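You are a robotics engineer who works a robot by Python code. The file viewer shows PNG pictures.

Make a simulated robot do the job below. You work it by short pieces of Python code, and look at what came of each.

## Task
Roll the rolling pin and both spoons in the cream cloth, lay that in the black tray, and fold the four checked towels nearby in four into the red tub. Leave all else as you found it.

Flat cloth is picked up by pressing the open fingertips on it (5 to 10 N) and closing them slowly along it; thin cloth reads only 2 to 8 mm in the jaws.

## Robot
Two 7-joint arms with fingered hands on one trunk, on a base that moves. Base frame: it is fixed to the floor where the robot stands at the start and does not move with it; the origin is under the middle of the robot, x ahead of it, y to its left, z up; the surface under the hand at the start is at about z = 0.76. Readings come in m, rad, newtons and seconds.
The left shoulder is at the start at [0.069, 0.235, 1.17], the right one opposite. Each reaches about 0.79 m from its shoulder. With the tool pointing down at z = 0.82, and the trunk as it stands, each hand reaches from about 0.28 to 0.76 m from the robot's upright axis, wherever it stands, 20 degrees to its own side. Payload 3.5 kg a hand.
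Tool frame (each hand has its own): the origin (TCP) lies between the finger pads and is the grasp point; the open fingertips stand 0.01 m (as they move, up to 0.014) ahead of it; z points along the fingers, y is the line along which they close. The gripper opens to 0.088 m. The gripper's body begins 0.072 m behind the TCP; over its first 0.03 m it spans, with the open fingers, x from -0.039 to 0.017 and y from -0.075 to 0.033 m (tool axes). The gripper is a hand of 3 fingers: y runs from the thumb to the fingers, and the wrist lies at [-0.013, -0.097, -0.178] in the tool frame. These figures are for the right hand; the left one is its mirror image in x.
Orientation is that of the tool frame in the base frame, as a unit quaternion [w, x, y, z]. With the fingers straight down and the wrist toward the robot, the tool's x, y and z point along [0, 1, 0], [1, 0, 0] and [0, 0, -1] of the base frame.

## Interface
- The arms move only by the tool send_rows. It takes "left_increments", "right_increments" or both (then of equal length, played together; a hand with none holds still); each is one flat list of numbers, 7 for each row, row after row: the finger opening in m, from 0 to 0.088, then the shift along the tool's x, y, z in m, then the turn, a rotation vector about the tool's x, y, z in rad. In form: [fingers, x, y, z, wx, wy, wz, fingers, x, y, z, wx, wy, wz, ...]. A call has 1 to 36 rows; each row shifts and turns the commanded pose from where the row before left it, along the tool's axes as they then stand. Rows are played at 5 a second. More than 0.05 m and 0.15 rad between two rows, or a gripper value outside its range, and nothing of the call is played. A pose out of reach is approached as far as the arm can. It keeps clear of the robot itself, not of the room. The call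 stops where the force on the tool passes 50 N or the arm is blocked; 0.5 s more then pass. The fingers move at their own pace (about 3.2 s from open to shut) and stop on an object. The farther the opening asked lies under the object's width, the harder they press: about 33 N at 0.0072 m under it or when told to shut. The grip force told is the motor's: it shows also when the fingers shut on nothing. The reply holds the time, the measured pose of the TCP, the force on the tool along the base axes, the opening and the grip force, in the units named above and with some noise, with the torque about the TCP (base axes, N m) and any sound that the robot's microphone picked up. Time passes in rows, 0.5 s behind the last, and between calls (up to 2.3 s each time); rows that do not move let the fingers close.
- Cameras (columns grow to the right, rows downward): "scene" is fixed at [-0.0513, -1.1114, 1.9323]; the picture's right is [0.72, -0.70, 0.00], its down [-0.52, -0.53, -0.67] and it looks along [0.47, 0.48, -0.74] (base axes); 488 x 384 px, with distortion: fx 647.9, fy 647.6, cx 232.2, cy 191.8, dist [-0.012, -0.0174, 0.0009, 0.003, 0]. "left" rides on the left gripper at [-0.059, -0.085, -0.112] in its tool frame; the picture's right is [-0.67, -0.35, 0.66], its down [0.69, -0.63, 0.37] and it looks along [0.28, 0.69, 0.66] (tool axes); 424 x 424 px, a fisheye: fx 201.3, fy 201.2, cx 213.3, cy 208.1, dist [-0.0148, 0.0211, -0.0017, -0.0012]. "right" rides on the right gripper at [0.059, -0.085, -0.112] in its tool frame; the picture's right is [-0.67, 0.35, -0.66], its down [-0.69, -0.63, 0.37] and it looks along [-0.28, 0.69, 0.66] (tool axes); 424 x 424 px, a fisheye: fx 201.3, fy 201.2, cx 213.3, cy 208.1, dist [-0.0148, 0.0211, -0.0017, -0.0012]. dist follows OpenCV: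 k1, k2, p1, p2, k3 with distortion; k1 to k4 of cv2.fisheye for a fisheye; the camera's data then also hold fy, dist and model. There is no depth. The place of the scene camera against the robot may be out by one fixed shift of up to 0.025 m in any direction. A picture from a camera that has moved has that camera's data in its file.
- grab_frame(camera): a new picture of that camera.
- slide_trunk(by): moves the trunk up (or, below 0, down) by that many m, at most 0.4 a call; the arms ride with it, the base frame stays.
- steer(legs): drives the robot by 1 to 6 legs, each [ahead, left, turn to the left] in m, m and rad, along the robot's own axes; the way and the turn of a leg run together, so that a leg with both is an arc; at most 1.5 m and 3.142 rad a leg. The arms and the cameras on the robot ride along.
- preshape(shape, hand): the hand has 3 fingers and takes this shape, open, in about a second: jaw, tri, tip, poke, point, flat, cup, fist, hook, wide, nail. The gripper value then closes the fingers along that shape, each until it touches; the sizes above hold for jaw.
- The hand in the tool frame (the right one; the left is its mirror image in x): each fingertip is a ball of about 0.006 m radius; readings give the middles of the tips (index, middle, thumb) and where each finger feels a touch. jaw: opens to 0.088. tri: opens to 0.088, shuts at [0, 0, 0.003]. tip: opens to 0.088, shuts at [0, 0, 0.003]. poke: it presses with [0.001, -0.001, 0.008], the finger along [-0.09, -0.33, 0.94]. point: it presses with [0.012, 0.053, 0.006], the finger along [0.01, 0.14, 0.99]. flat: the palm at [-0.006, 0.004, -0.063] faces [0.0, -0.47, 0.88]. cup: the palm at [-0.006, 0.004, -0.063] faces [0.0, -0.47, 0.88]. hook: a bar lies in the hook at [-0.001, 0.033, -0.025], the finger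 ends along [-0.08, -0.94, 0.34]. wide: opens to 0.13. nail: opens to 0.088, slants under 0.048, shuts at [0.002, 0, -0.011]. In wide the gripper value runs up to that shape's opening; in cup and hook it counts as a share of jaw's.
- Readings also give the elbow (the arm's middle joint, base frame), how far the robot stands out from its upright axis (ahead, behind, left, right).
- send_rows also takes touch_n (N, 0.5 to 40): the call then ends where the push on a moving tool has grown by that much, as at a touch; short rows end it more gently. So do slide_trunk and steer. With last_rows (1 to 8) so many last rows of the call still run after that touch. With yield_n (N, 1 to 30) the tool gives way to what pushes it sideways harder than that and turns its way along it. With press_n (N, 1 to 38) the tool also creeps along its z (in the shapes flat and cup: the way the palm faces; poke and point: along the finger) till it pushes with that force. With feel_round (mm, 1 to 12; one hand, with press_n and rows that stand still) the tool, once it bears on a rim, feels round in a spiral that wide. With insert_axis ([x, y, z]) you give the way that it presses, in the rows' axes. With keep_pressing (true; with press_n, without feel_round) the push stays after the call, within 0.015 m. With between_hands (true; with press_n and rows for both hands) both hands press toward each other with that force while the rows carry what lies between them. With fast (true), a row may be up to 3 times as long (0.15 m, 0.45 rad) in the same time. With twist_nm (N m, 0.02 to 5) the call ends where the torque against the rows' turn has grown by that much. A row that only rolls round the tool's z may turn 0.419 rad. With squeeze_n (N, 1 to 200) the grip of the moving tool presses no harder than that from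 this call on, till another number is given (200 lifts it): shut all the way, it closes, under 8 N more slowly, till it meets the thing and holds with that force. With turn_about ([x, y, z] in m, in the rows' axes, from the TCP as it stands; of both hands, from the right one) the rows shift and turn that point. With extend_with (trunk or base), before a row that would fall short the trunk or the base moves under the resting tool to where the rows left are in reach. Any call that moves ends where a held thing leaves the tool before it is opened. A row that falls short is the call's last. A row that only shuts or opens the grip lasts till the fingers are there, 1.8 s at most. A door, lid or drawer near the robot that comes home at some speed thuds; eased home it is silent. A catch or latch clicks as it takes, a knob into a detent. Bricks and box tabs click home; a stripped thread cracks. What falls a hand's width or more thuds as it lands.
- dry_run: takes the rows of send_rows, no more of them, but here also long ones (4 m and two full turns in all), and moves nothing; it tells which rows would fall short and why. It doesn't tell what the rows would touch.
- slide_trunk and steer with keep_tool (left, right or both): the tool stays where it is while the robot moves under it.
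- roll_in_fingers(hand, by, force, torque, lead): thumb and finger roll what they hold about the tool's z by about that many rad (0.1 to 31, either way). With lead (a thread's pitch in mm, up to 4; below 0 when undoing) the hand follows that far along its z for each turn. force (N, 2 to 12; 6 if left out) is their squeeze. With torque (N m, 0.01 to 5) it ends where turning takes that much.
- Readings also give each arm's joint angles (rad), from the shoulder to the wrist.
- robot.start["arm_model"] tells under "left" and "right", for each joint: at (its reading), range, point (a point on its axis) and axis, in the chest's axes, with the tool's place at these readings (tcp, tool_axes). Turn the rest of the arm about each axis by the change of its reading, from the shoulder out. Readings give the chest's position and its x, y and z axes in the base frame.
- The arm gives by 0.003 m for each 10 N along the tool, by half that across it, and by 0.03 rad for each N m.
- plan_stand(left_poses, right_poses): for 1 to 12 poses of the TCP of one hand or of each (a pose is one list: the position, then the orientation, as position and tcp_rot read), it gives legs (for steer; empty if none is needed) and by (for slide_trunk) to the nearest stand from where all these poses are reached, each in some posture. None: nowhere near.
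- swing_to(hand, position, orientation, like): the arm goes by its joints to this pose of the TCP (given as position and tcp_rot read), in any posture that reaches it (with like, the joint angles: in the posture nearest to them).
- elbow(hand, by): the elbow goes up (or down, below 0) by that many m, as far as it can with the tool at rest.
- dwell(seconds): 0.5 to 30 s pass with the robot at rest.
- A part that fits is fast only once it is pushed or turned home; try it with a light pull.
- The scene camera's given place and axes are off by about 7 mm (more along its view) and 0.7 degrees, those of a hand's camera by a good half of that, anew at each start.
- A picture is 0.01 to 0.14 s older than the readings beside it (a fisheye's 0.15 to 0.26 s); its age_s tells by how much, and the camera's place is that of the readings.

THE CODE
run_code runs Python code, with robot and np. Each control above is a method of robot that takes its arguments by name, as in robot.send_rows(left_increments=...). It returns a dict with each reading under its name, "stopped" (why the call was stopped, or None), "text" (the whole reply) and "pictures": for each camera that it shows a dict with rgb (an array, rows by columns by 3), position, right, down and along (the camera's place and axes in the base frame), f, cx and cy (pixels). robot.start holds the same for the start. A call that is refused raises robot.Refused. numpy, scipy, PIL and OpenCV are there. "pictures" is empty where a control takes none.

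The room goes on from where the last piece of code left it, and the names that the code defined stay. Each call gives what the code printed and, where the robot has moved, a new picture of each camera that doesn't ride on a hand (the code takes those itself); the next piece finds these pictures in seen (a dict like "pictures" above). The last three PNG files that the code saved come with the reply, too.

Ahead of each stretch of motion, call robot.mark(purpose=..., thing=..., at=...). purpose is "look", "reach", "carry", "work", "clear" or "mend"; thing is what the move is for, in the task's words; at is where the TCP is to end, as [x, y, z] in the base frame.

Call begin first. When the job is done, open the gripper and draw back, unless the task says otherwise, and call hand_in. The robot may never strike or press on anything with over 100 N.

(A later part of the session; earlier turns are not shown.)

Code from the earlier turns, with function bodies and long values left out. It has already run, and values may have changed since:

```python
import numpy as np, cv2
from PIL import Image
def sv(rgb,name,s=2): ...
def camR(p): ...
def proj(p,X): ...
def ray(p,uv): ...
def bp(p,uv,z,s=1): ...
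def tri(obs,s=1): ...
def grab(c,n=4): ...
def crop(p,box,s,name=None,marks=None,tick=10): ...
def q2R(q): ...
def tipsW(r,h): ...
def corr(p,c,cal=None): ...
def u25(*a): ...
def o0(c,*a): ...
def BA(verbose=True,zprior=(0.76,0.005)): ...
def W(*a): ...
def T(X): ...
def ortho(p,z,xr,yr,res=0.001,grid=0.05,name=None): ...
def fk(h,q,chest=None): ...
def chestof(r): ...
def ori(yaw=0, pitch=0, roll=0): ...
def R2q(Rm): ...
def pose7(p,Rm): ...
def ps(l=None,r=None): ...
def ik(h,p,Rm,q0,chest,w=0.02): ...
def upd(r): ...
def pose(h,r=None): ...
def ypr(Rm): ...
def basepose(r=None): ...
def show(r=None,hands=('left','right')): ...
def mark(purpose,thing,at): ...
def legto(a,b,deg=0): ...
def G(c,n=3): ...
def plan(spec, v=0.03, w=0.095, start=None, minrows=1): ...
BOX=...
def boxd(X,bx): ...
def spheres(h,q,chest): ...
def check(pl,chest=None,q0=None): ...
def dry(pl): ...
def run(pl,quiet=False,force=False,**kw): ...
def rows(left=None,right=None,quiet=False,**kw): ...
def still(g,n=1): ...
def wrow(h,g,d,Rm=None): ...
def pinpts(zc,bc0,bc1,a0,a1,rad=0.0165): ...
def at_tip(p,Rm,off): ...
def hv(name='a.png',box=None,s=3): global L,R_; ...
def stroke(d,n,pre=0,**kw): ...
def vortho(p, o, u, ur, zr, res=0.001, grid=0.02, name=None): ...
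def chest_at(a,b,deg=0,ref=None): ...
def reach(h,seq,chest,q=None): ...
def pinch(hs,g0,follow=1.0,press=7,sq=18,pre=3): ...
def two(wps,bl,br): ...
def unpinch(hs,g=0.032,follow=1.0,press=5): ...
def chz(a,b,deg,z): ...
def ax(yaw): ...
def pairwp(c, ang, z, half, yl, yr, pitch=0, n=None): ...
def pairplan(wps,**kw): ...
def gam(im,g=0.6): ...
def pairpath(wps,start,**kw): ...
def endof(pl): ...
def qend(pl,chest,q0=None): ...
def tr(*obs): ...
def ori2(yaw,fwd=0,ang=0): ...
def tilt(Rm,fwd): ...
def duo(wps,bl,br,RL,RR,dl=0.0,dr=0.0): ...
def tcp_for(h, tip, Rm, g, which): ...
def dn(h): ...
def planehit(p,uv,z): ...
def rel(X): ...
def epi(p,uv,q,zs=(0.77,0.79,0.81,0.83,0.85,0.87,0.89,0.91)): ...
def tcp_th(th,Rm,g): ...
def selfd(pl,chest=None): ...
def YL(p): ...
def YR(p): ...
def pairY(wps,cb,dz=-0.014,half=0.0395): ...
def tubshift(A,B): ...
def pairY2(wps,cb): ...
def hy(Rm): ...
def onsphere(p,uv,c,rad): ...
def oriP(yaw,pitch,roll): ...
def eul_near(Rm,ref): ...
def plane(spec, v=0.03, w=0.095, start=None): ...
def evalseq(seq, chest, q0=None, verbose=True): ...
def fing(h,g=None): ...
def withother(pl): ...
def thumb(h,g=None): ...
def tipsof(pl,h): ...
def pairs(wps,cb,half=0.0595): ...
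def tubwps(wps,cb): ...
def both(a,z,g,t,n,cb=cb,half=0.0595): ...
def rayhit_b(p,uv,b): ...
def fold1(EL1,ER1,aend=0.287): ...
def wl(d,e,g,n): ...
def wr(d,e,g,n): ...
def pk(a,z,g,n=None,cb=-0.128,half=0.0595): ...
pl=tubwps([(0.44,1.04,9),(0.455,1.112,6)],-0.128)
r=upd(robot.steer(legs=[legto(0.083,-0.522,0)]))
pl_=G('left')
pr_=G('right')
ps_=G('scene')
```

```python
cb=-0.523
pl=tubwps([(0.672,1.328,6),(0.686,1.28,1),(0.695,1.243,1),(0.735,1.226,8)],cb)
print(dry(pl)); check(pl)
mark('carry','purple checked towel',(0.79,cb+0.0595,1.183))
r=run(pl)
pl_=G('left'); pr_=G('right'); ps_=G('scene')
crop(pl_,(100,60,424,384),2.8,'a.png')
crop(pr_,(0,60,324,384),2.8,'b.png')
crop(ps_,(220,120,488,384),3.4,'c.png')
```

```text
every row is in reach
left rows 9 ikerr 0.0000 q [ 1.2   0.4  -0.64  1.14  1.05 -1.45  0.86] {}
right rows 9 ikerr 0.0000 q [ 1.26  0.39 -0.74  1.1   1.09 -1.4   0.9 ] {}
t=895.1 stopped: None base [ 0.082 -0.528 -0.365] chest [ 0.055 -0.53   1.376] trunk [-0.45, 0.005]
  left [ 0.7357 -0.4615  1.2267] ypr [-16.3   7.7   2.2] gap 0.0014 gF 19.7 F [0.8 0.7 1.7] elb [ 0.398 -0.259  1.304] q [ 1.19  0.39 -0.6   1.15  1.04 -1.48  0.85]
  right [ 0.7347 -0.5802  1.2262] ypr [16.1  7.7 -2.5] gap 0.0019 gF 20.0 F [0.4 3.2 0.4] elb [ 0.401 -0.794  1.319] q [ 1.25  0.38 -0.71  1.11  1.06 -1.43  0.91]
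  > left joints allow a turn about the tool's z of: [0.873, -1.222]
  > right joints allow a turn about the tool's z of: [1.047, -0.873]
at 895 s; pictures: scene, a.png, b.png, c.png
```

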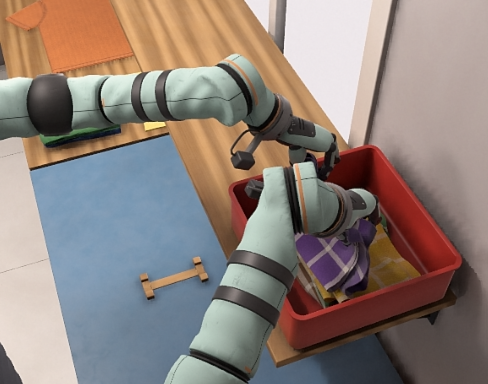

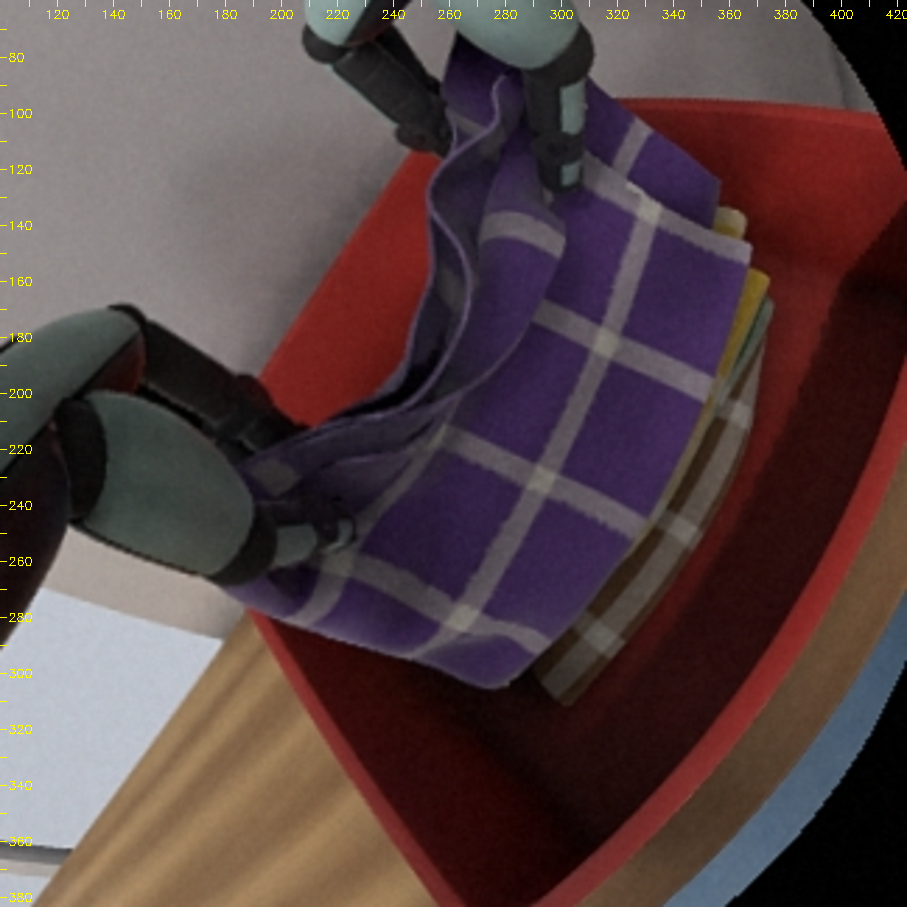

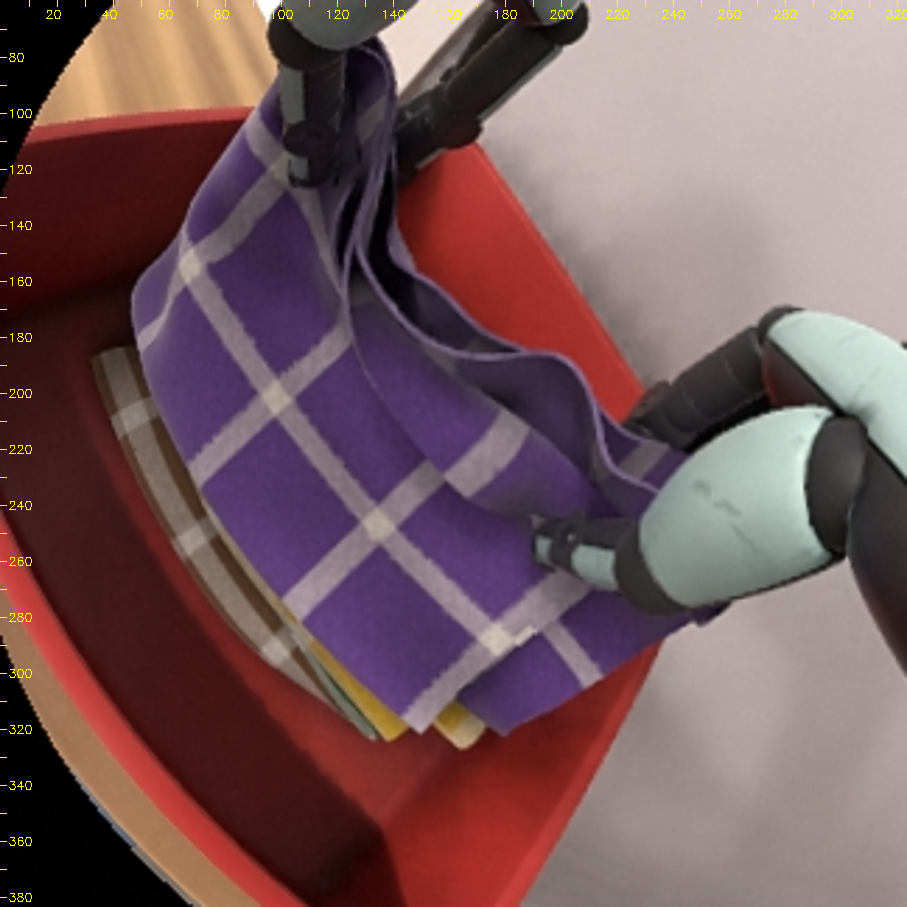

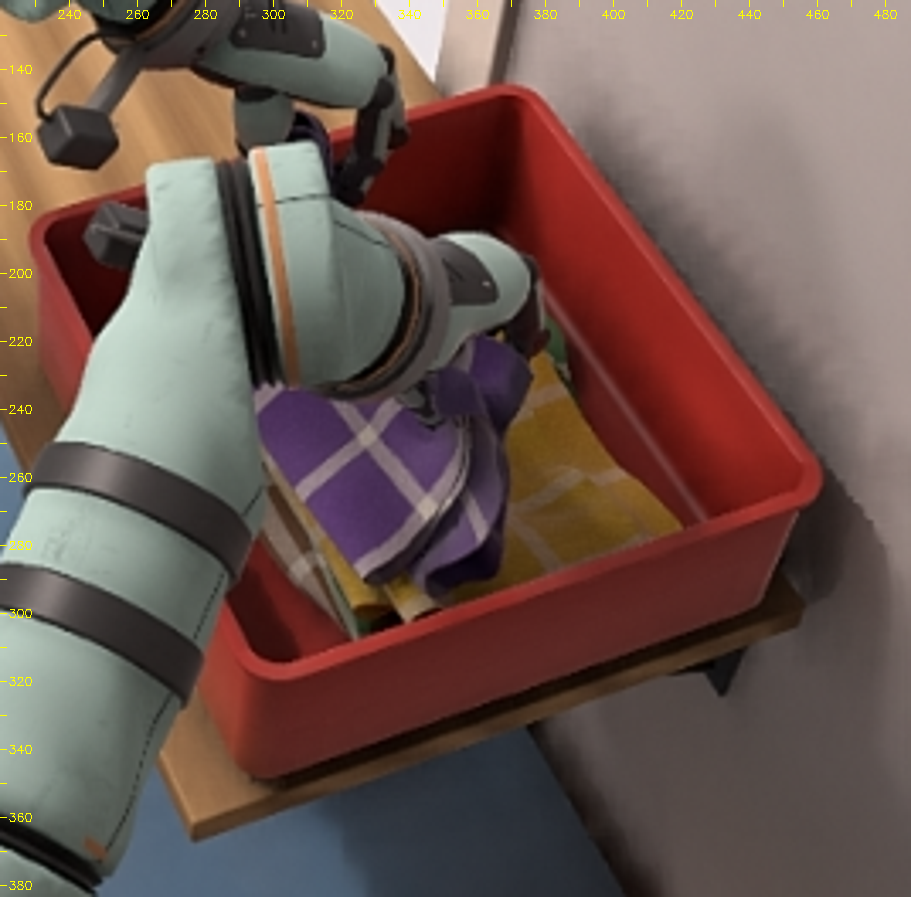

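```python
print(tr((pl_,(367,149)),(pr_,(149,322))),tr((pl_,(356,124)),(pr_,(180,322))),tr((pl_,(277,305)),(pr_,(47,168))))
pl=tubwps([(0.772,1.203,13),(0.789,1.174,16)],cb)
print(dry(pl)); check(pl)
r=run(pl)
pl_=G('left'); pr_=G('right'); ps_=G('scene')
crop(pl_,(100,60,424,384),2.8,'a.png')
crop(pr_,(0,60,324,384),2.8,'b.png')
crop(ps_,(220,120,488,384),3.4,'c.png')
```

```text
[ 0.694  -0.6101  1.1628] [array([1.7, 0.3]), array([ 1. , -1.6])]
[ 0.7089 -0.6258  1.1778] [array([1. , 0.2]), array([ 0.7, -0.9])]
[ 0.7006 -0.4363  1.1363] [array([1.2, 0.5]), array([ 1., -1.])]
[ 0.694  -0.6101  1.1628] [ 0.7089 -0.6258  1.1778] [ 0.7006 -0.4363  1.1363]
every row is in reach
left rows 4 ikerr 0.0000 q [ 1.21  0.29 -0.7   0.82  0.82 -1.    0.66] {'tubN': (0.047, 'cam', 4), 'tubF': (0.031, 'finger', 4), 'tubL': (0.04, 'wrist', 4)}
right rows 4 ikerr 0.0000 q [ 1.26  0.28 -0.8   0.77  0.86 -0.95  0.7 ] {'tubN': (0.047, 'cam', 4), 'tubF': (0.031, 'finger', 4), 'tubR': (0.044, 'wrist', 4)}
t=896.4 stopped: None base [ 0.082 -0.528 -0.365] chest [ 0.055 -0.53   1.376] trunk [-0.45, 0.005]
  left [ 0.7891 -0.4641  1.1731] ypr [-16.4  15.5   4.4] gap 0.0014 gF 20.1 F [-0.6  0.7  1.4] elb [ 0.398 -0.288  1.297] q [ 1.19  0.3  -0.67  0.85  0.8  -1.02  0.67]
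  right [ 0.7892 -0.5823  1.1742] ypr [16.6 15.3 -4.6] gap 0.0019 gF 20.6 F [2.1 2.6 1. ] elb [ 0.4   -0.763  1.31 ] q [ 1.25  0.27 -0.77  0.79  0.84 -0.98  0.7 ]
  > left joints allow a turn about the tool's z of: [0.524, -0.873]
  > right joints allow a turn about the tool's z of: [0.698, -0.349]
at 896 s; pictures: scene, a.png, b.png, c.png
```

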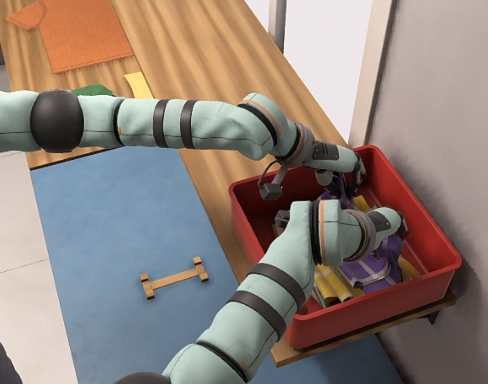

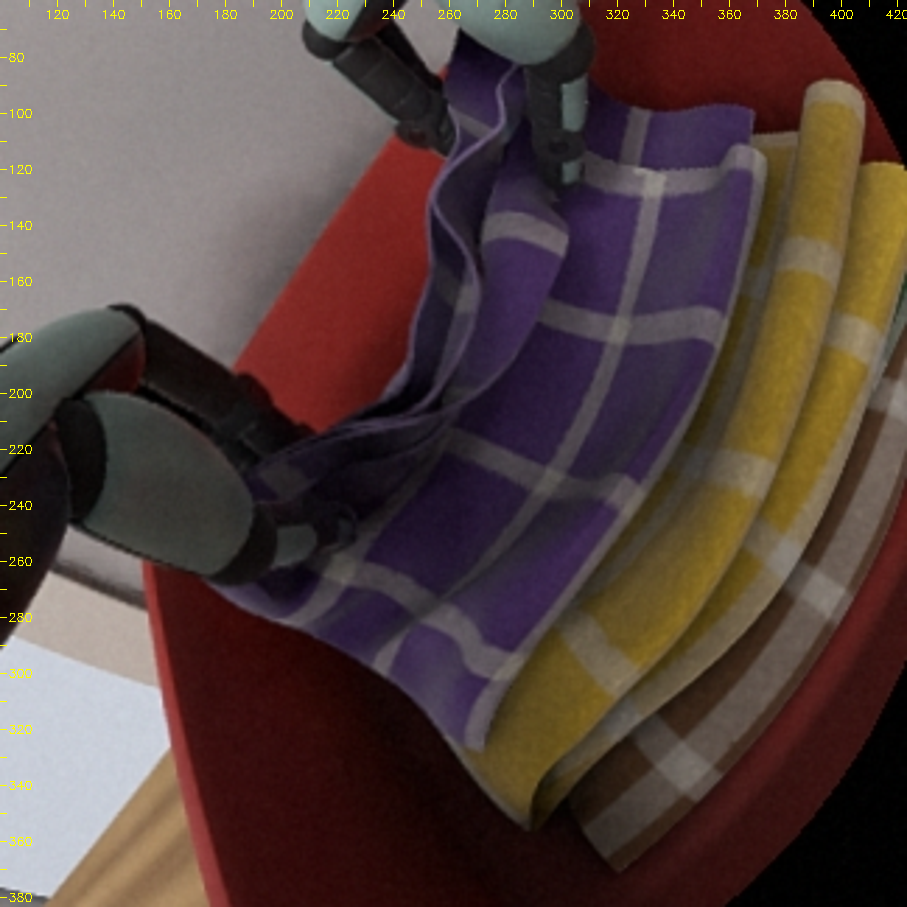

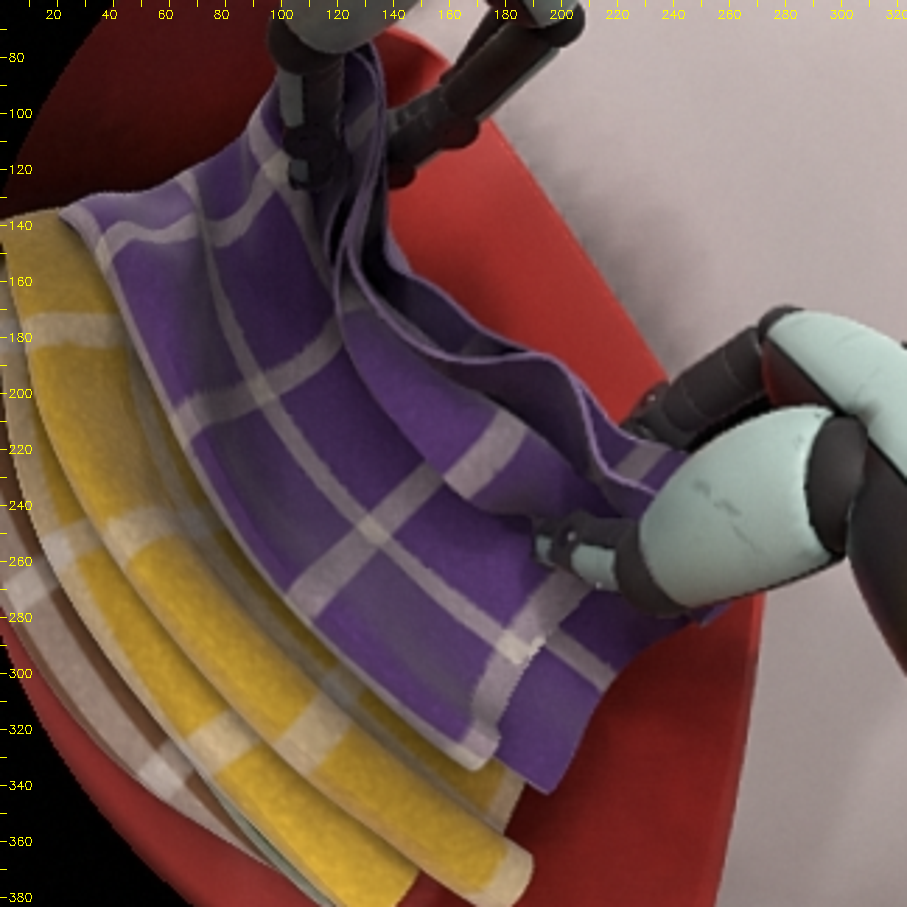

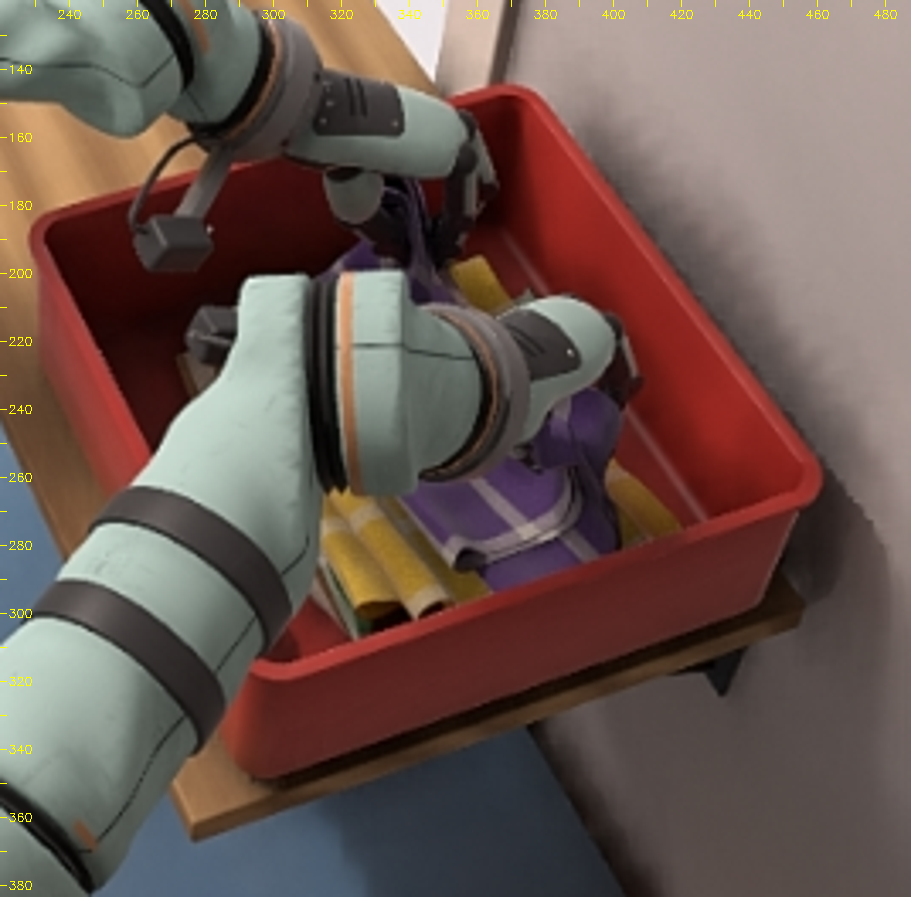

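```python
for nm,a,b in [('crease R',(371,116),(172,333)),('outer R',(368,100),(195,342)),('crease L',(272,327),(22,136)),('crease 1',(356,177),(105,275)),('crease 2',(324,236),(66,210)),('s4xband',(331,123),(185,291)),('s4x1',(321,177),(134,249)),('s4x2',(294,233),(92,199)),('s4x3',(252,280),(76,145)),('yel near R',(400,90),(186,372)),('yel near L',(288,355),(3,145))]:
    print(nm,end=' '); tr((pl_,a),(pr_,b))
print(tr((pr_,(172,333)),(ps_,(354,284))))
```

```text
crease R [ 0.7382 -0.612   1.1482] [array([-0.5, -0.1]), array([-0.3,  0.5])]
outer R [ 0.7476 -0.6325  1.1475] [array([-0.2, -0.1]), array([-0.1,  0.2])]
crease L [ 0.7212 -0.4482  1.1415] [array([-1.5, -0.8]), array([-1.3,  1. ])]
crease 1 [ 0.7282 -0.5561  1.1484] [array([-0.2, -0. ]), array([-0.2,  0.2])]
crease 2 [ 0.728  -0.5129  1.1485] [array([-1.1, -0.4]), array([-0.9,  0.9])]
s4xband [ 0.7723 -0.6012  1.1498] [array([0.6, 0.1]), array([ 0.4, -0.6])]
s4x1 [ 0.7668 -0.5547  1.1367] [array([-0.6, -0.2]), array([-0.5,  0.5])]
s4x2 [ 0.7633 -0.5056  1.1312] [array([0.6, 0.2]), array([ 0.4, -0.5])]
s4x3 [ 0.7735 -0.4532  1.1294] [array([-1. , -0.5]), array([-0.8,  0.7])]
yel near R [ 0.7145 -0.6262  1.1614] [array([-3.4, -0.5]), array([-2.2,  3.4])]
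yel near L [ 0.7106 -0.4329  1.1164] [array([-4. , -2.9]), array([-4.1,  2.5])]
[ 0.7347 -0.6094  1.1524] [array([-1.2,  1.4]), array([ 0.7, -0.5])]
[ 0.7347 -0.6094  1.1524]
at 896 s; pictures: none, as the robot has not moved
```

```python
pl=tubwps([(0.768,1.215,12),(0.728,1.256,6),(0.692,1.258,1),(0.688,1.235,1),(0.72,1.218,7),(0.748,1.196,13),(0.759,1.178,16)],cb)
print(dry(pl)); check(pl)
mark('mend','purple checked towel',(0.759,cb+0.0595,1.178))
r=run(pl)
pl_=G('left'); pr_=G('right'); ps_=G('scene')
crop(pl_,(100,60,424,384),2.8,'a.png')
crop(pr_,(0,60,324,384),2.8,'b.png')
crop(ps_,(220,120,488,384),3.4,'c.png')
```

```text
every row is in reach
left rows 12 ikerr 0.0000 q [ 1.13  0.37 -0.72  1.09  0.81 -1.15  0.82] {'tubN': (0.04, 'cam', 12), 'tubF': (0.031, 'finger', 0), 'tubL': (0.039, 'wrist', 0)}
right rows 12 ikerr 0.0000 q [ 1.18  0.37 -0.82  1.05  0.84 -1.1   0.87] {'tubN': (0.04, 'cam', 12), 'tubF': (0.031, 'finger', 0), 'tubR': (0.044, 'wrist', 0)}
t=899.2 stopped: None base [ 0.082 -0.528 -0.365] chest [ 0.055 -0.53   1.376] trunk [-0.45, 0.005]
  left [ 0.7584 -0.4631  1.1783] ypr [-16.6  15.3   4.7] gap 0.0014 gF 19.5 F [ 0.  -0.1 -0.2] elb [ 0.387 -0.263  1.273] q [ 1.09  0.35 -0.64  1.11  0.78 -1.19  0.78]
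  right [ 0.7591 -0.5823  1.1777] ypr [16.6 15.4 -4.2] gap 0.0019 gF 20.4 F [0.1 3.4 1.3] elb [ 0.392 -0.794  1.289] q [ 1.15  0.35 -0.75  1.06  0.81 -1.13  0.85]
  > left joints allow a turn about the tool's z of: [0.873, -1.222]
  > right joints allow a turn about the tool's z of: [1.047, -0.873]
at 899 s; pictures: scene, a.png, b.png, c.png
```

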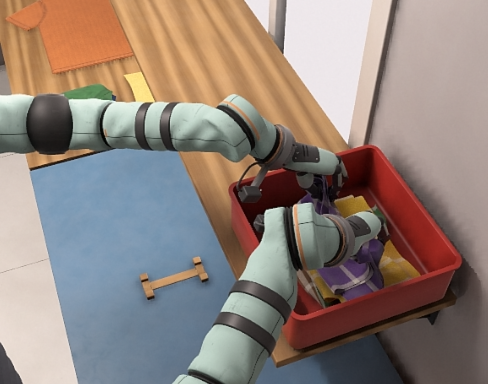

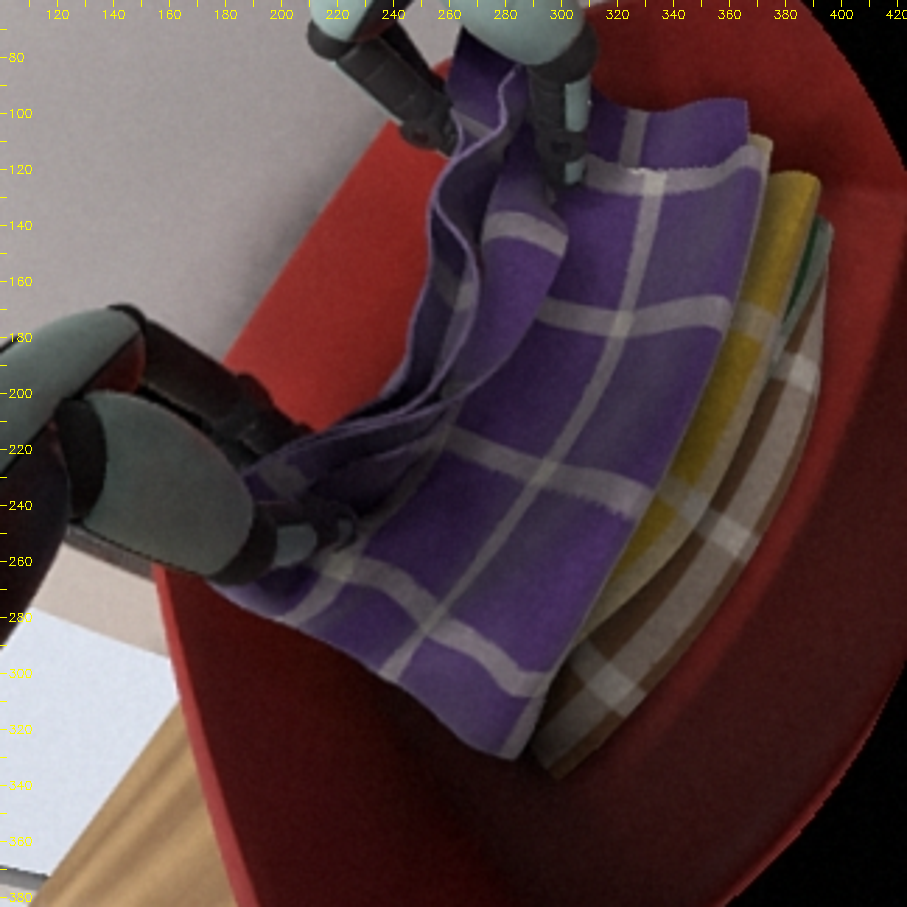

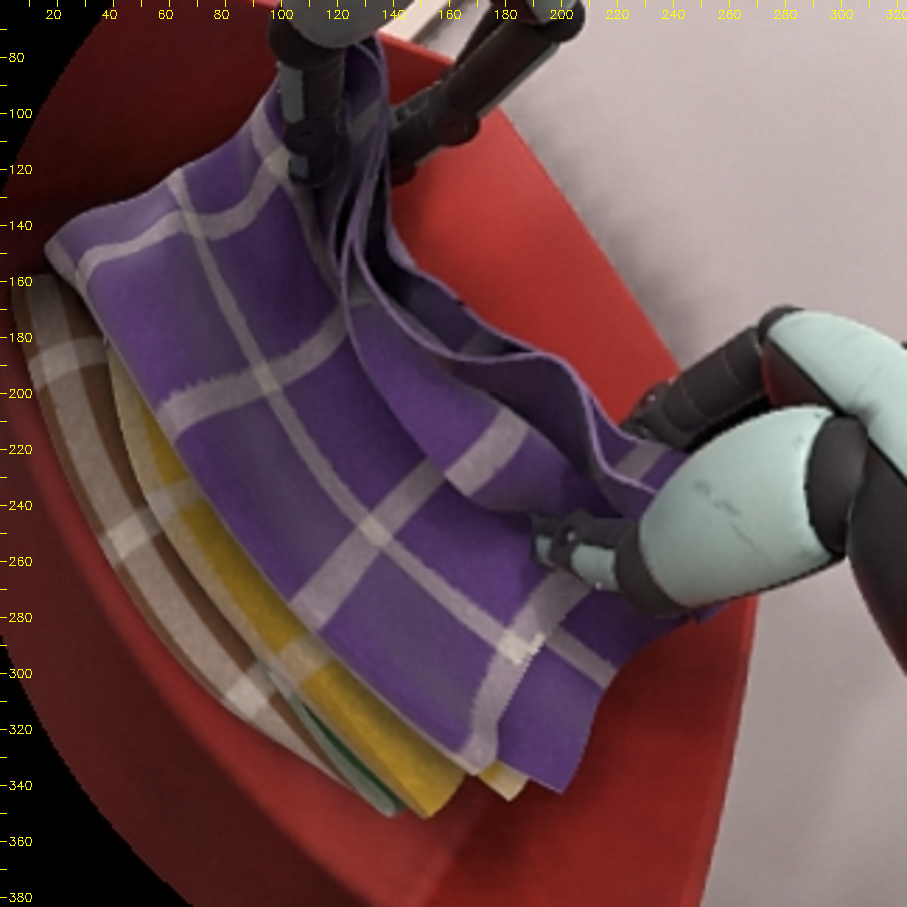

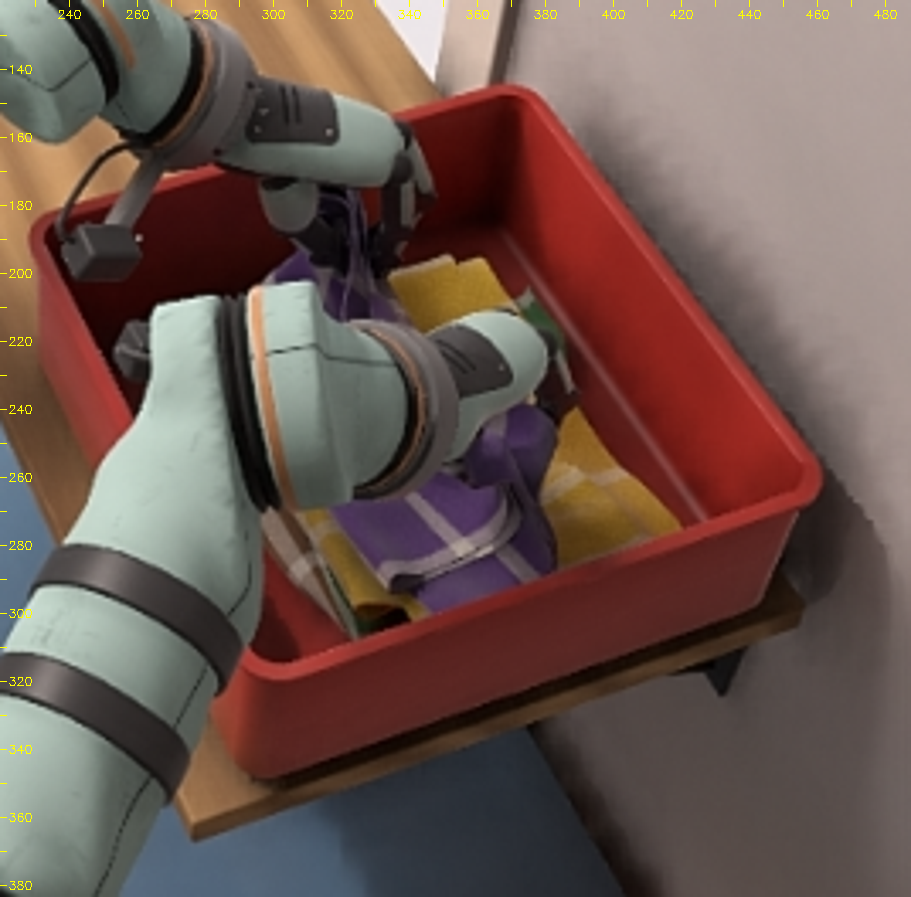

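```python
ws=[both(0.771,1.172,0.022,16,4,cb=cb),both(0.786,1.172,0.045,16,5,cb=cb),both(0.801,1.174,0.05,14,2,cb=cb),both(0.803,1.20,0.05,12,2,cb=cb),both(0.79,1.245,0.05,9,2,cb=cb)]
pl=plan({'left':[w[0] for w in ws],'right':[w[1] for w in ws]},v=0.02)
print(dry(pl)); check(pl)
mark('clear','purple checked towel',(0.79,cb+0.0595,1.245))
r=run(pl)
pl_=G('left'); pr_=G('right'); ps_=G('scene')
crop(pl_,(100,100,424,424),2.8,'a.png')
crop(pr_,(0,100,324,424),2.8,'b.png')
crop(ps_,(220,120,488,384),3.4,'c.png')
```

```text
every row is in reach
left rows 16 ikerr 0.0000 q [ 1.39  0.25 -0.55  0.64  1.   -1.22  0.55] {'wall': (0.04, 'finger', 12), 'tubN': (0.037, 'cam', 3), 'tubF': (0.02, 'finger', 12), 'tubL': (0.038, 'wrist', 6)}
right rows 16 ikerr 0.0001 q [ 1.45  0.23 -0.65  0.56  1.06 -1.16  0.55] {'wall': (0.04, 'finger', 12), 'tubN': (0.037, 'cam', 3), 'tubF': (0.02, 'finger', 12), 'tubR': (0.042, 'wrist', 6)}
t=903.4 stopped: None base [ 0.082 -0.528 -0.365] chest [ 0.055 -0.531  1.376] trunk [-0.45, 0.005]
  left [ 0.7902 -0.4642  1.2454] ypr [-16.3   8.9   2.5] gap 0.0486 gF 0.1 F [-0.1  1.3 -0.2] elb [ 0.41  -0.312  1.354] q [ 1.38  0.26 -0.54  0.68  1.   -1.24  0.57]
  right [ 0.7902 -0.5824  1.2457] ypr [16.2  8.6 -2.6] gap 0.0494 gF 0.0 F [0.  0.2 0. ] elb [ 0.409 -0.735  1.368] q [ 1.44  0.23 -0.64  0.59  1.05 -1.18  0.57]
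  > left joints allow a turn about the tool's z of: [0.349, -0.698]
  > right joints allow a turn about the tool's z of: [0.524, -0.175]
at 903 s; pictures: scene, a.png, b.png, c.png
```

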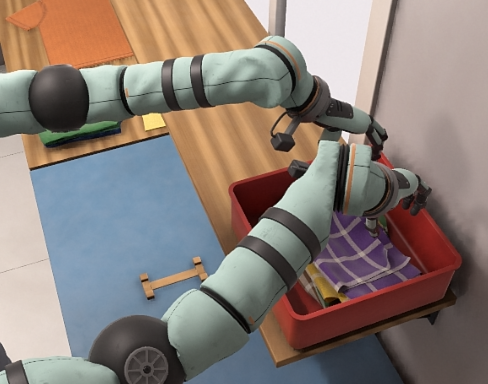

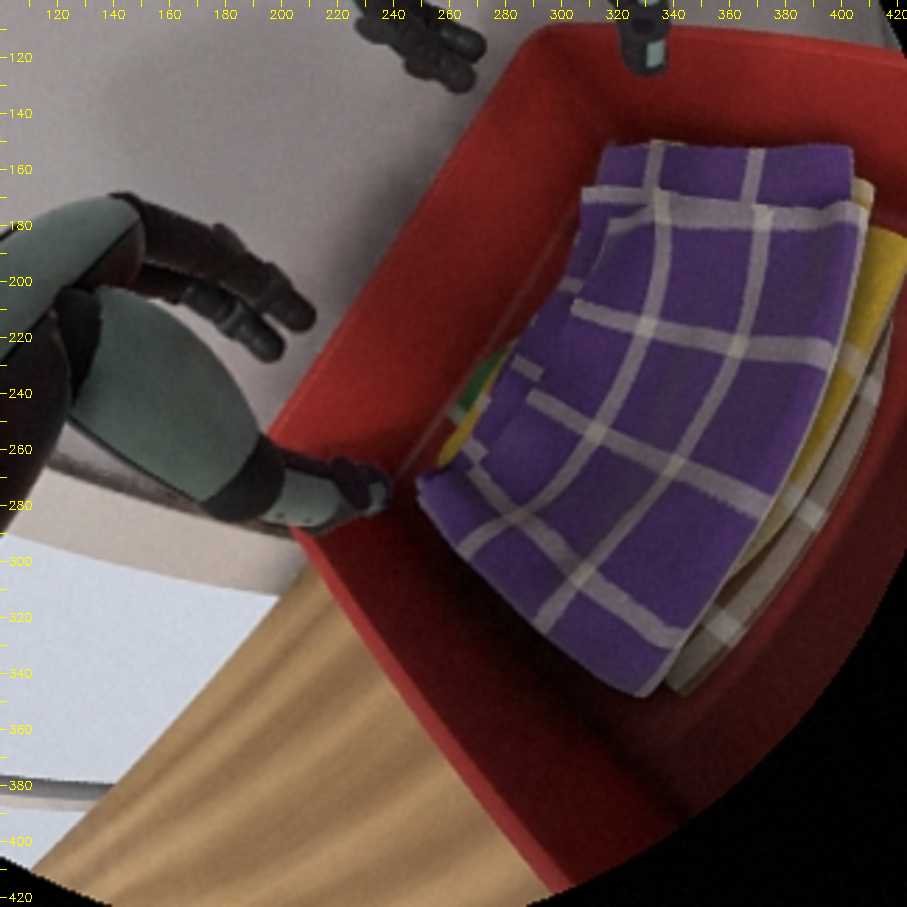

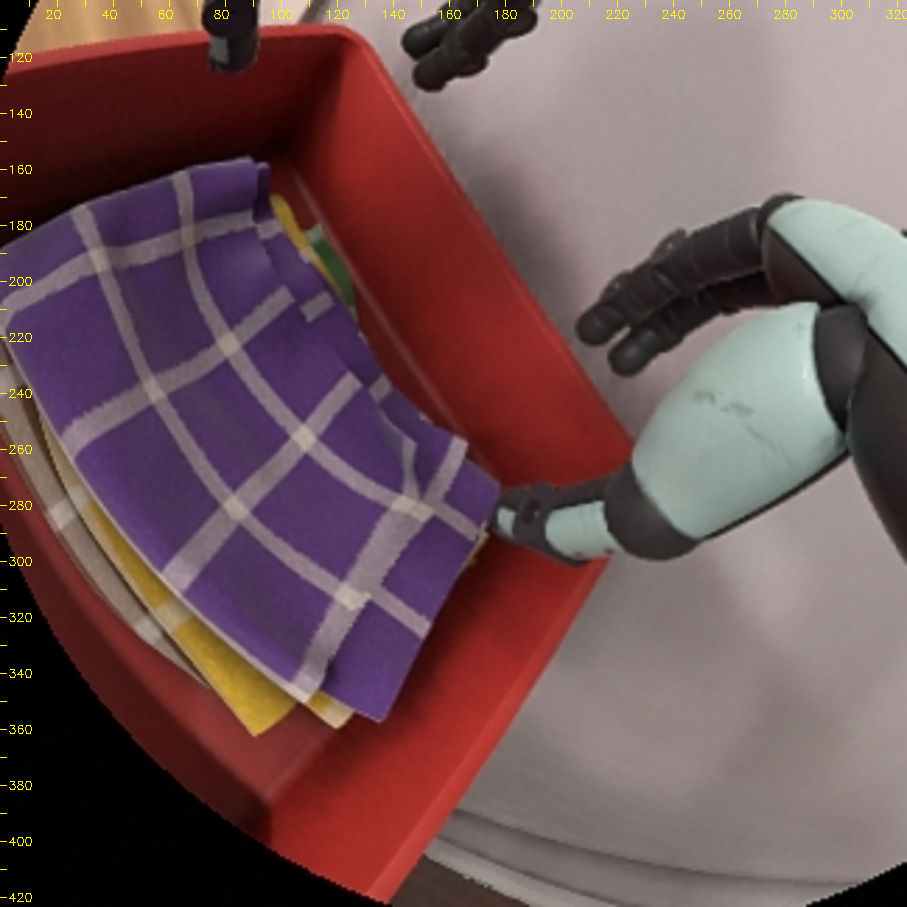

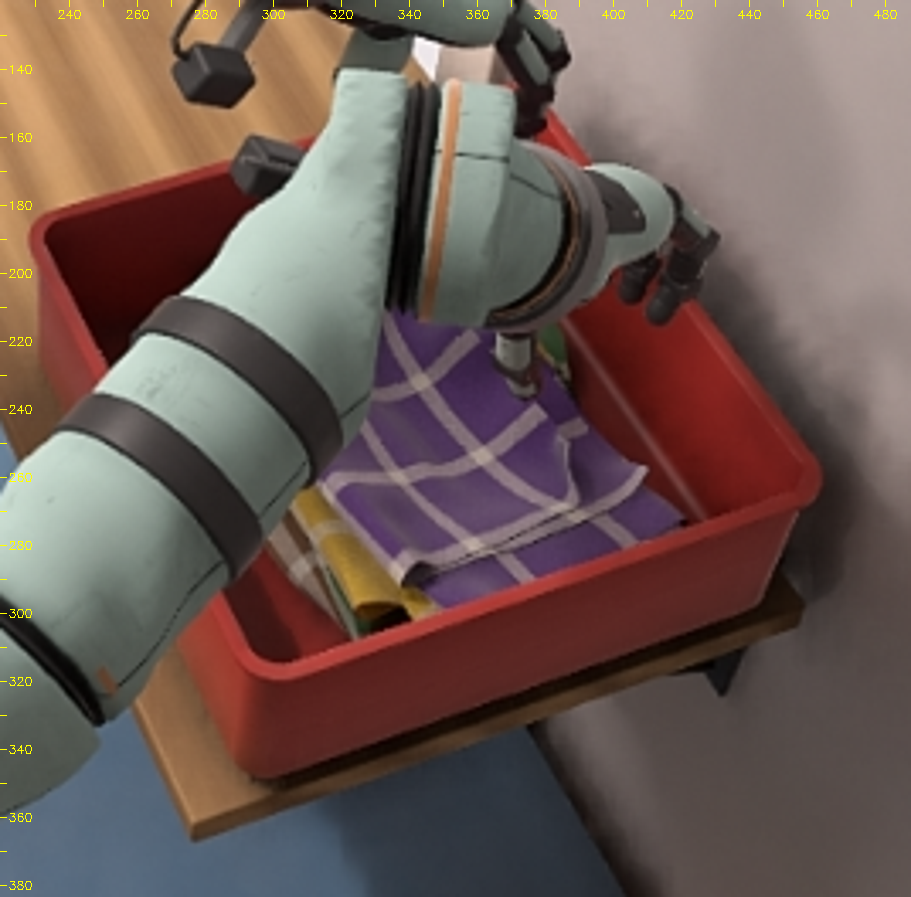

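```python
im=crop(pl_,(280,140,380,240),9,None); Image.fromarray(np.clip((im/255.)**0.7*255,0,255).astype(np.uint8)).save('a.png')
im=crop(pr_,(90,215,190,335),8,None); Image.fromarray(np.clip((im/255.)**0.8*255,0,255).astype(np.uint8)).save('b.png')
im=crop(ps_,(330,210,440,305),9,None); Image.fromarray(np.clip((im/255.)**0.8*255,0,255).astype(np.uint8)).save('c.png')
for nm,a,b in [('T corner',(307,169),(163,256)),('low corner',(315,152),(178,273)),('top band end',(316,182),(146,257)),('top s5xband',(335,175),(147,282)),('top 1 end',(304,209),(126,235)),('top 2 end',(288,241),(102,204)),('top 3 end',(268,271),(89,177)),('far L',(249,272),(89,156)),('near L',(330,349),(-3,190)),('near R top',(409,175),(110,350)),('near R low',(404,152),(136,357))]:
    print(nm,end=' '); tr((pl_,a),(pr_,b))
```

```text
T corner [ 0.8263 -0.5828  1.1566] [array([0.6, 0.2]), array([ 0.4, -0.5])]
low corner [ 0.831  -0.6106  1.1543] [array([0.6, 0.2]), array([ 0.4, -0.5])]
top band end [ 0.8076 -0.5718  1.1533] [array([0.1, 0.1]), array([ 0.1, -0.1])]
top s5xband [ 0.8006 -0.5971  1.1343] [array([0.5, 0.1]), array([ 0.3, -0.4])]
top 1 end [ 0.8113 -0.5392  1.14  ] [array([0.5, 0.2]), array([ 0.4, -0.4])]
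top 2 end [ 0.8002 -0.4968  1.148 ] [array([0.2, 0.1]), array([ 0.2, -0.1])]
top 3 end [ 0.8165 -0.4499  1.1227] [array([-0.7, -0.2]), array([-0.5,  0.6])]
far L [ 0.8036 -0.4451  1.1673] [array([0.8, 0.4]), array([ 0.7, -0.6])]
near L [ 0.6926 -0.4458  1.1574] [array([-4.9, -3.9]), array([-5.3,  3. ])]
near R top [ 0.7094 -0.6134  1.1567] [array([-0.7, -0.1]), array([-0.3,  0.6])]
near R low [ 0.7208 -0.6335  1.1625] [array([-0.8, -0.1]), array([-0.4,  0.7])]
at 903 s; pictures: a.png, b.png, c.png
```

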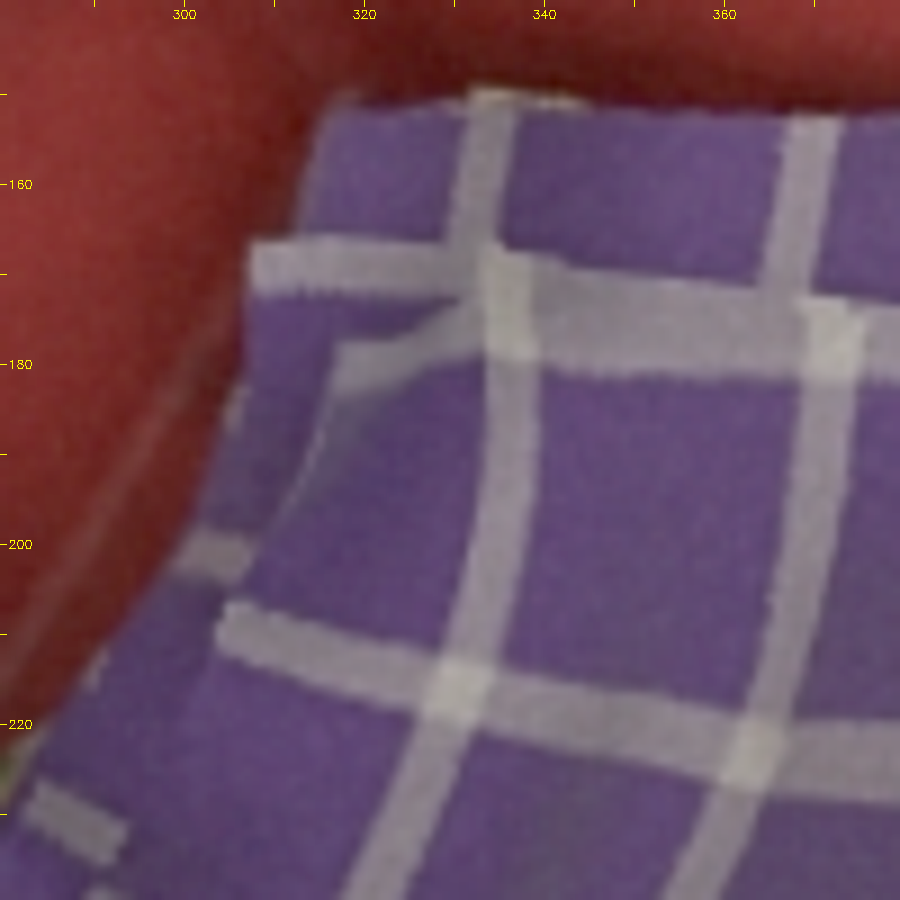

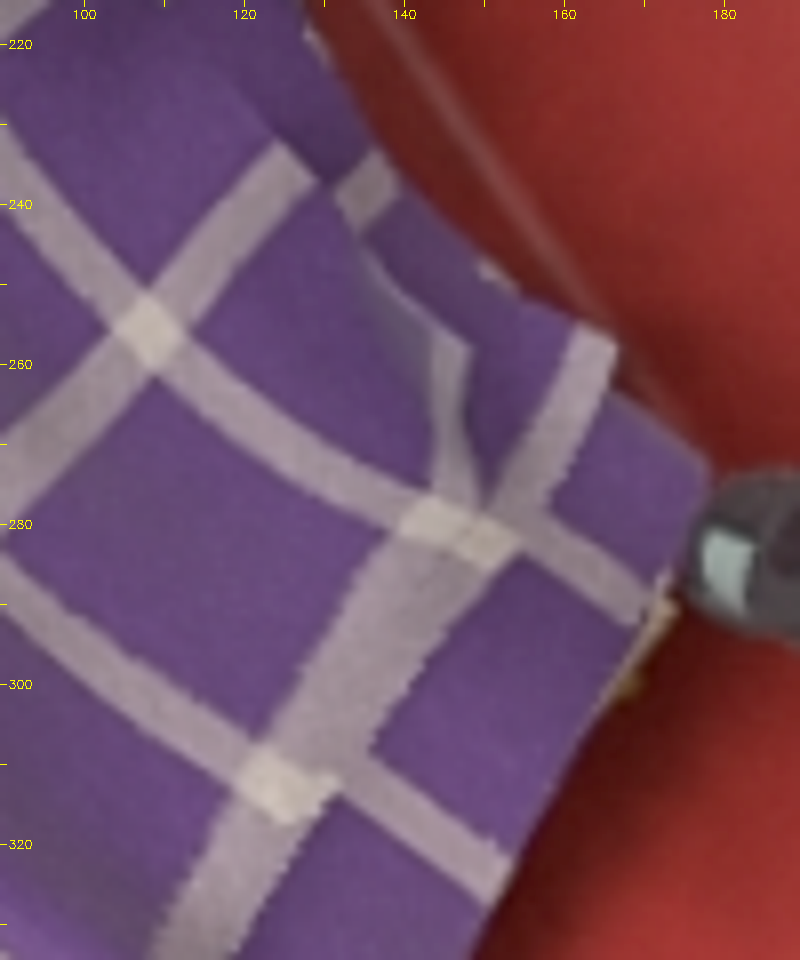

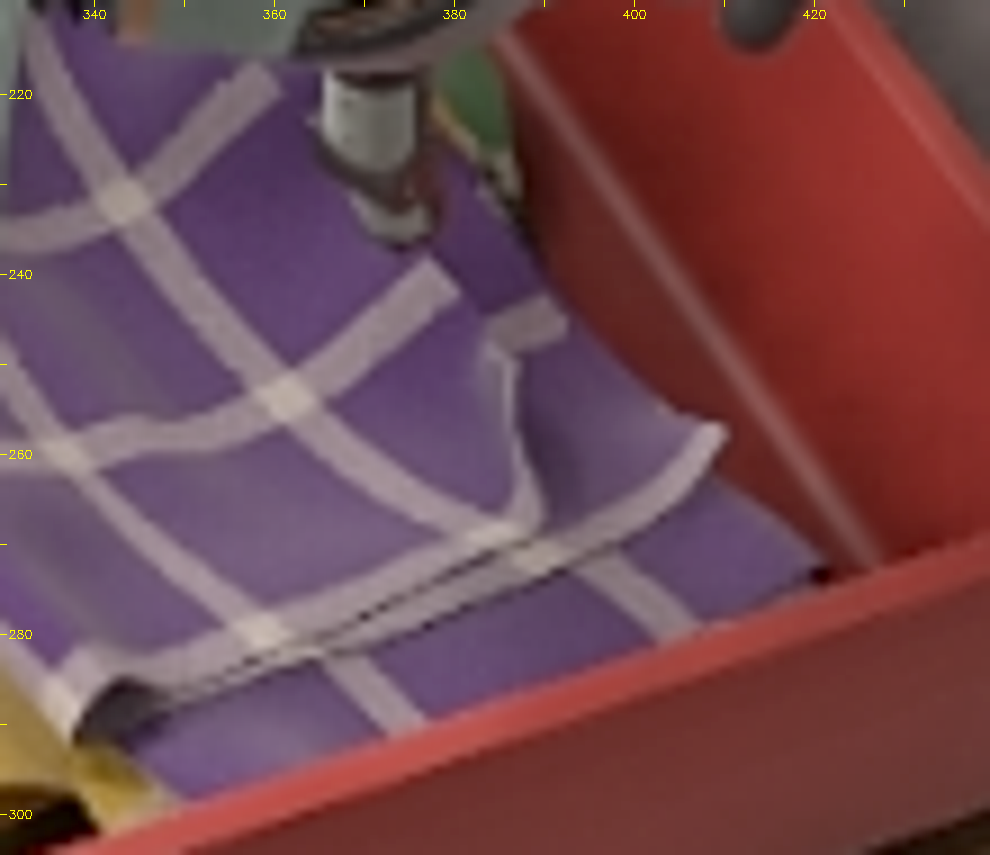

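```python
K1=tr((pl_,(335.5,177)),(pr_,(143,280)),(ps_,(385.5,268.5)))
K2=tr((pl_,(331,216.5)),(pr_,(108,256)),(ps_,(361.5,254)))
K3=tr((pl_,(317,178)),(pr_,(148,258)),(ps_,(386.5,250)))
K4=tr((pl_,(307,167)),(pr_,(166,258)),(ps_,(410,258)))
K5=tr((pl_,(316,151)),(pr_,(178,273)),(ps_,(421,272)))
K6=tr((pl_,(304,209)),(pr_,(126,235)),(ps_,(378.5,240)))
K7=tr((pl_,(372,178)),(pr_,(124,313)),(ps_,(359,279.5)))
print(np.linalg.norm(K3-K5),np.linalg.norm(K4-K5),np.linalg.norm(K3-K1))
```

```text
[ 0.7964 -0.5926  1.1369] [array([0.5, 0.8]), array([0.8, 0.3]), array([ 0.2, -0.3])]
[ 0.783  -0.5486  1.1236] [array([-0.2,  0.9]), array([0.2, 1.3]), array([ 0.4, -0.5])]
[ 0.8053 -0.5746  1.157 ] [array([0.5, 0.9]), array([-0. ,  1.3]), array([ 0.9, -1. ])]
[ 0.8382 -0.5909  1.1428] [array([1.2, 1.1]), array([0.6, 0.6]), array([ 0.9, -1.1])]
[ 0.8403 -0.6175  1.1416] [array([0.4, 1.8]), array([1.3, 1.6]), array([ 0.5, -1.1])]
[ 0.815  -0.5399  1.1336] [array([0.7, 0.9]), array([0.6, 0.5]), array([ 0.4, -0.6])]
[ 0.748  -0.6017  1.1463] [array([0.4, 0.9]), array([-0.2,  0.9]), array([ 1. , -0.5])]
0.05741917184548439 0.026775293536450355 0.028412483226433975
at 903 s; pictures: none, as the robot has not moved
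```

```python
Rs=tilt(ori(16),23)
sp={'right':[((0.782,-0.572,1.215),tilt(ori(16),14),0.022,5),((0.779,-0.560,1.175),tilt(ori(16),20),0.0,4),((0.785,-0.562,1.148),Rs,0.0,3),((0.803,-0.576,1.148),Rs,0.0,3),((0.819,-0.587,1.149),Rs,0.0,3),((0.819,-0.587,1.149),Rs,0.0,2),((0.812,-0.587,1.185),tilt(ori(16),20),0.0,2),((0.785,-0.59,1.24),tilt(ori(16),15),0.015,3)],
    'left':[((0.74,-0.425,1.275),tilt(ori(-16),9),0.055),((0.67,-0.385,1.29),tilt(ori(-16),10),0.06),((0.61,-0.36,1.295),tilt(ori(-16),12),0.066),((0.57,-0.345,1.295),tilt(ori(-16),14),0.07),((0.545,-0.335,1.295),tilt(ori(-16),15),0.074),((0.535,-0.333,1.295),tilt(ori(-16),15),0.076),((0.53,-0.33,1.295),tilt(ori(-16),15),0.078),((0.53,-0.33,1.295),tilt(ori(-16),15),0.08)]}
pl=plan(sp,v=0.022)
print(dry(pl)); check(pl); selfd(pl)
```

```text
every row is in reach
right rows 25 ikerr 0.0000 q [ 1.32  0.32 -0.69  0.86  0.95 -1.15  0.7 ] {'wall': (0.031, 'finger', 18), 'tubN': (0.008, 'cam', 12), 'tubF': (0.001, 'finger', 18), 'tubR': (0.008, 'wrist', 18)}
left rows 25 ikerr 0.0000 q [ 0.75  0.94 -0.3   2.29  1.46 -1.97  1.33] {'wall': (0.049, 'finger', 0)}
[(0.008, 'cam', 'cam', 0), (0.02, 'cam', 'cam', 2), (0.05, 'cam', 'cam', 4)] (0.204, 'finger', 'cam', 24)
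at 903 s; pictures: scene
```

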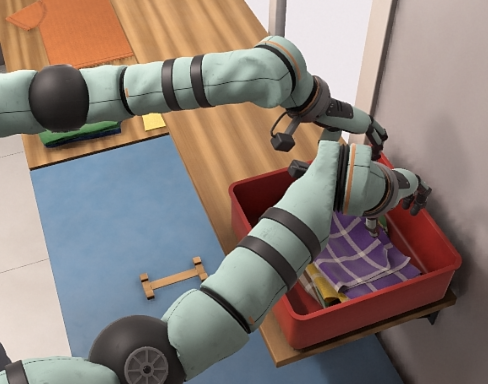

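```python
def Ry(t,y=0): return tilt(ori(y),t)
sp['right']=[((0.782,-0.572,1.215),Ry(11,9),0.022,5),((0.779,-0.560,1.175),Ry(13,2),0.0,4),((0.785,-0.562,1.148),Ry(15),0.0,3),((0.802,-0.575,1.148),Ry(19),0.0,3),((0.816,-0.586,1.149),Ry(23),0.0,3),((0.816,-0.586,1.149),Ry(23),0.0,2),((0.809,-0.586,1.185),Ry(20),0.0,2),((0.785,-0.59,1.24),Ry(15,5),0.015,3)]
pl=plan(sp,v=0.022)
print(dry(pl)); check(pl); selfd(pl)
print({k:v for k,v in BOX.items() if k.startswith('tub')})
```

```text
every row is in reach
right rows 25 ikerr 0.0000 q [ 1.33  0.3  -0.72  0.86  0.84 -1.24  0.99] {'wall': (0.032, 'finger', 18), 'tubN': (0.032, 'wrist', 18), 'tubF': (0.002, 'finger', 18), 'tubR': (0.017, 'wrist', 18)}
left rows 25 ikerr 0.0000 q [ 0.75  0.94 -0.3   2.29  1.46 -1.97  1.33] {'wall': (0.049, 'finger', 0)}
[(0.008, 'cam', 'cam', 0), (0.016, 'cam', 'cam', 2), (0.043, 'cam', 'cam', 4)] (0.189, 'finger', 'cam', 24)
{'tubN': ((0.612, -0.66, 1.1), (0.626, -0.4, 1.197)), 'tubF': ((0.86, -0.66, 1.1), (0.875, -0.4, 1.197)), 'tubL': ((0.612, -0.414, 1.1), (0.875, -0.4, 1.197)), 'tubR': ((0.612, -0.66, 1.1), (0.875, -0.646, 1.197))}
at 903 s; pictures: scene
```

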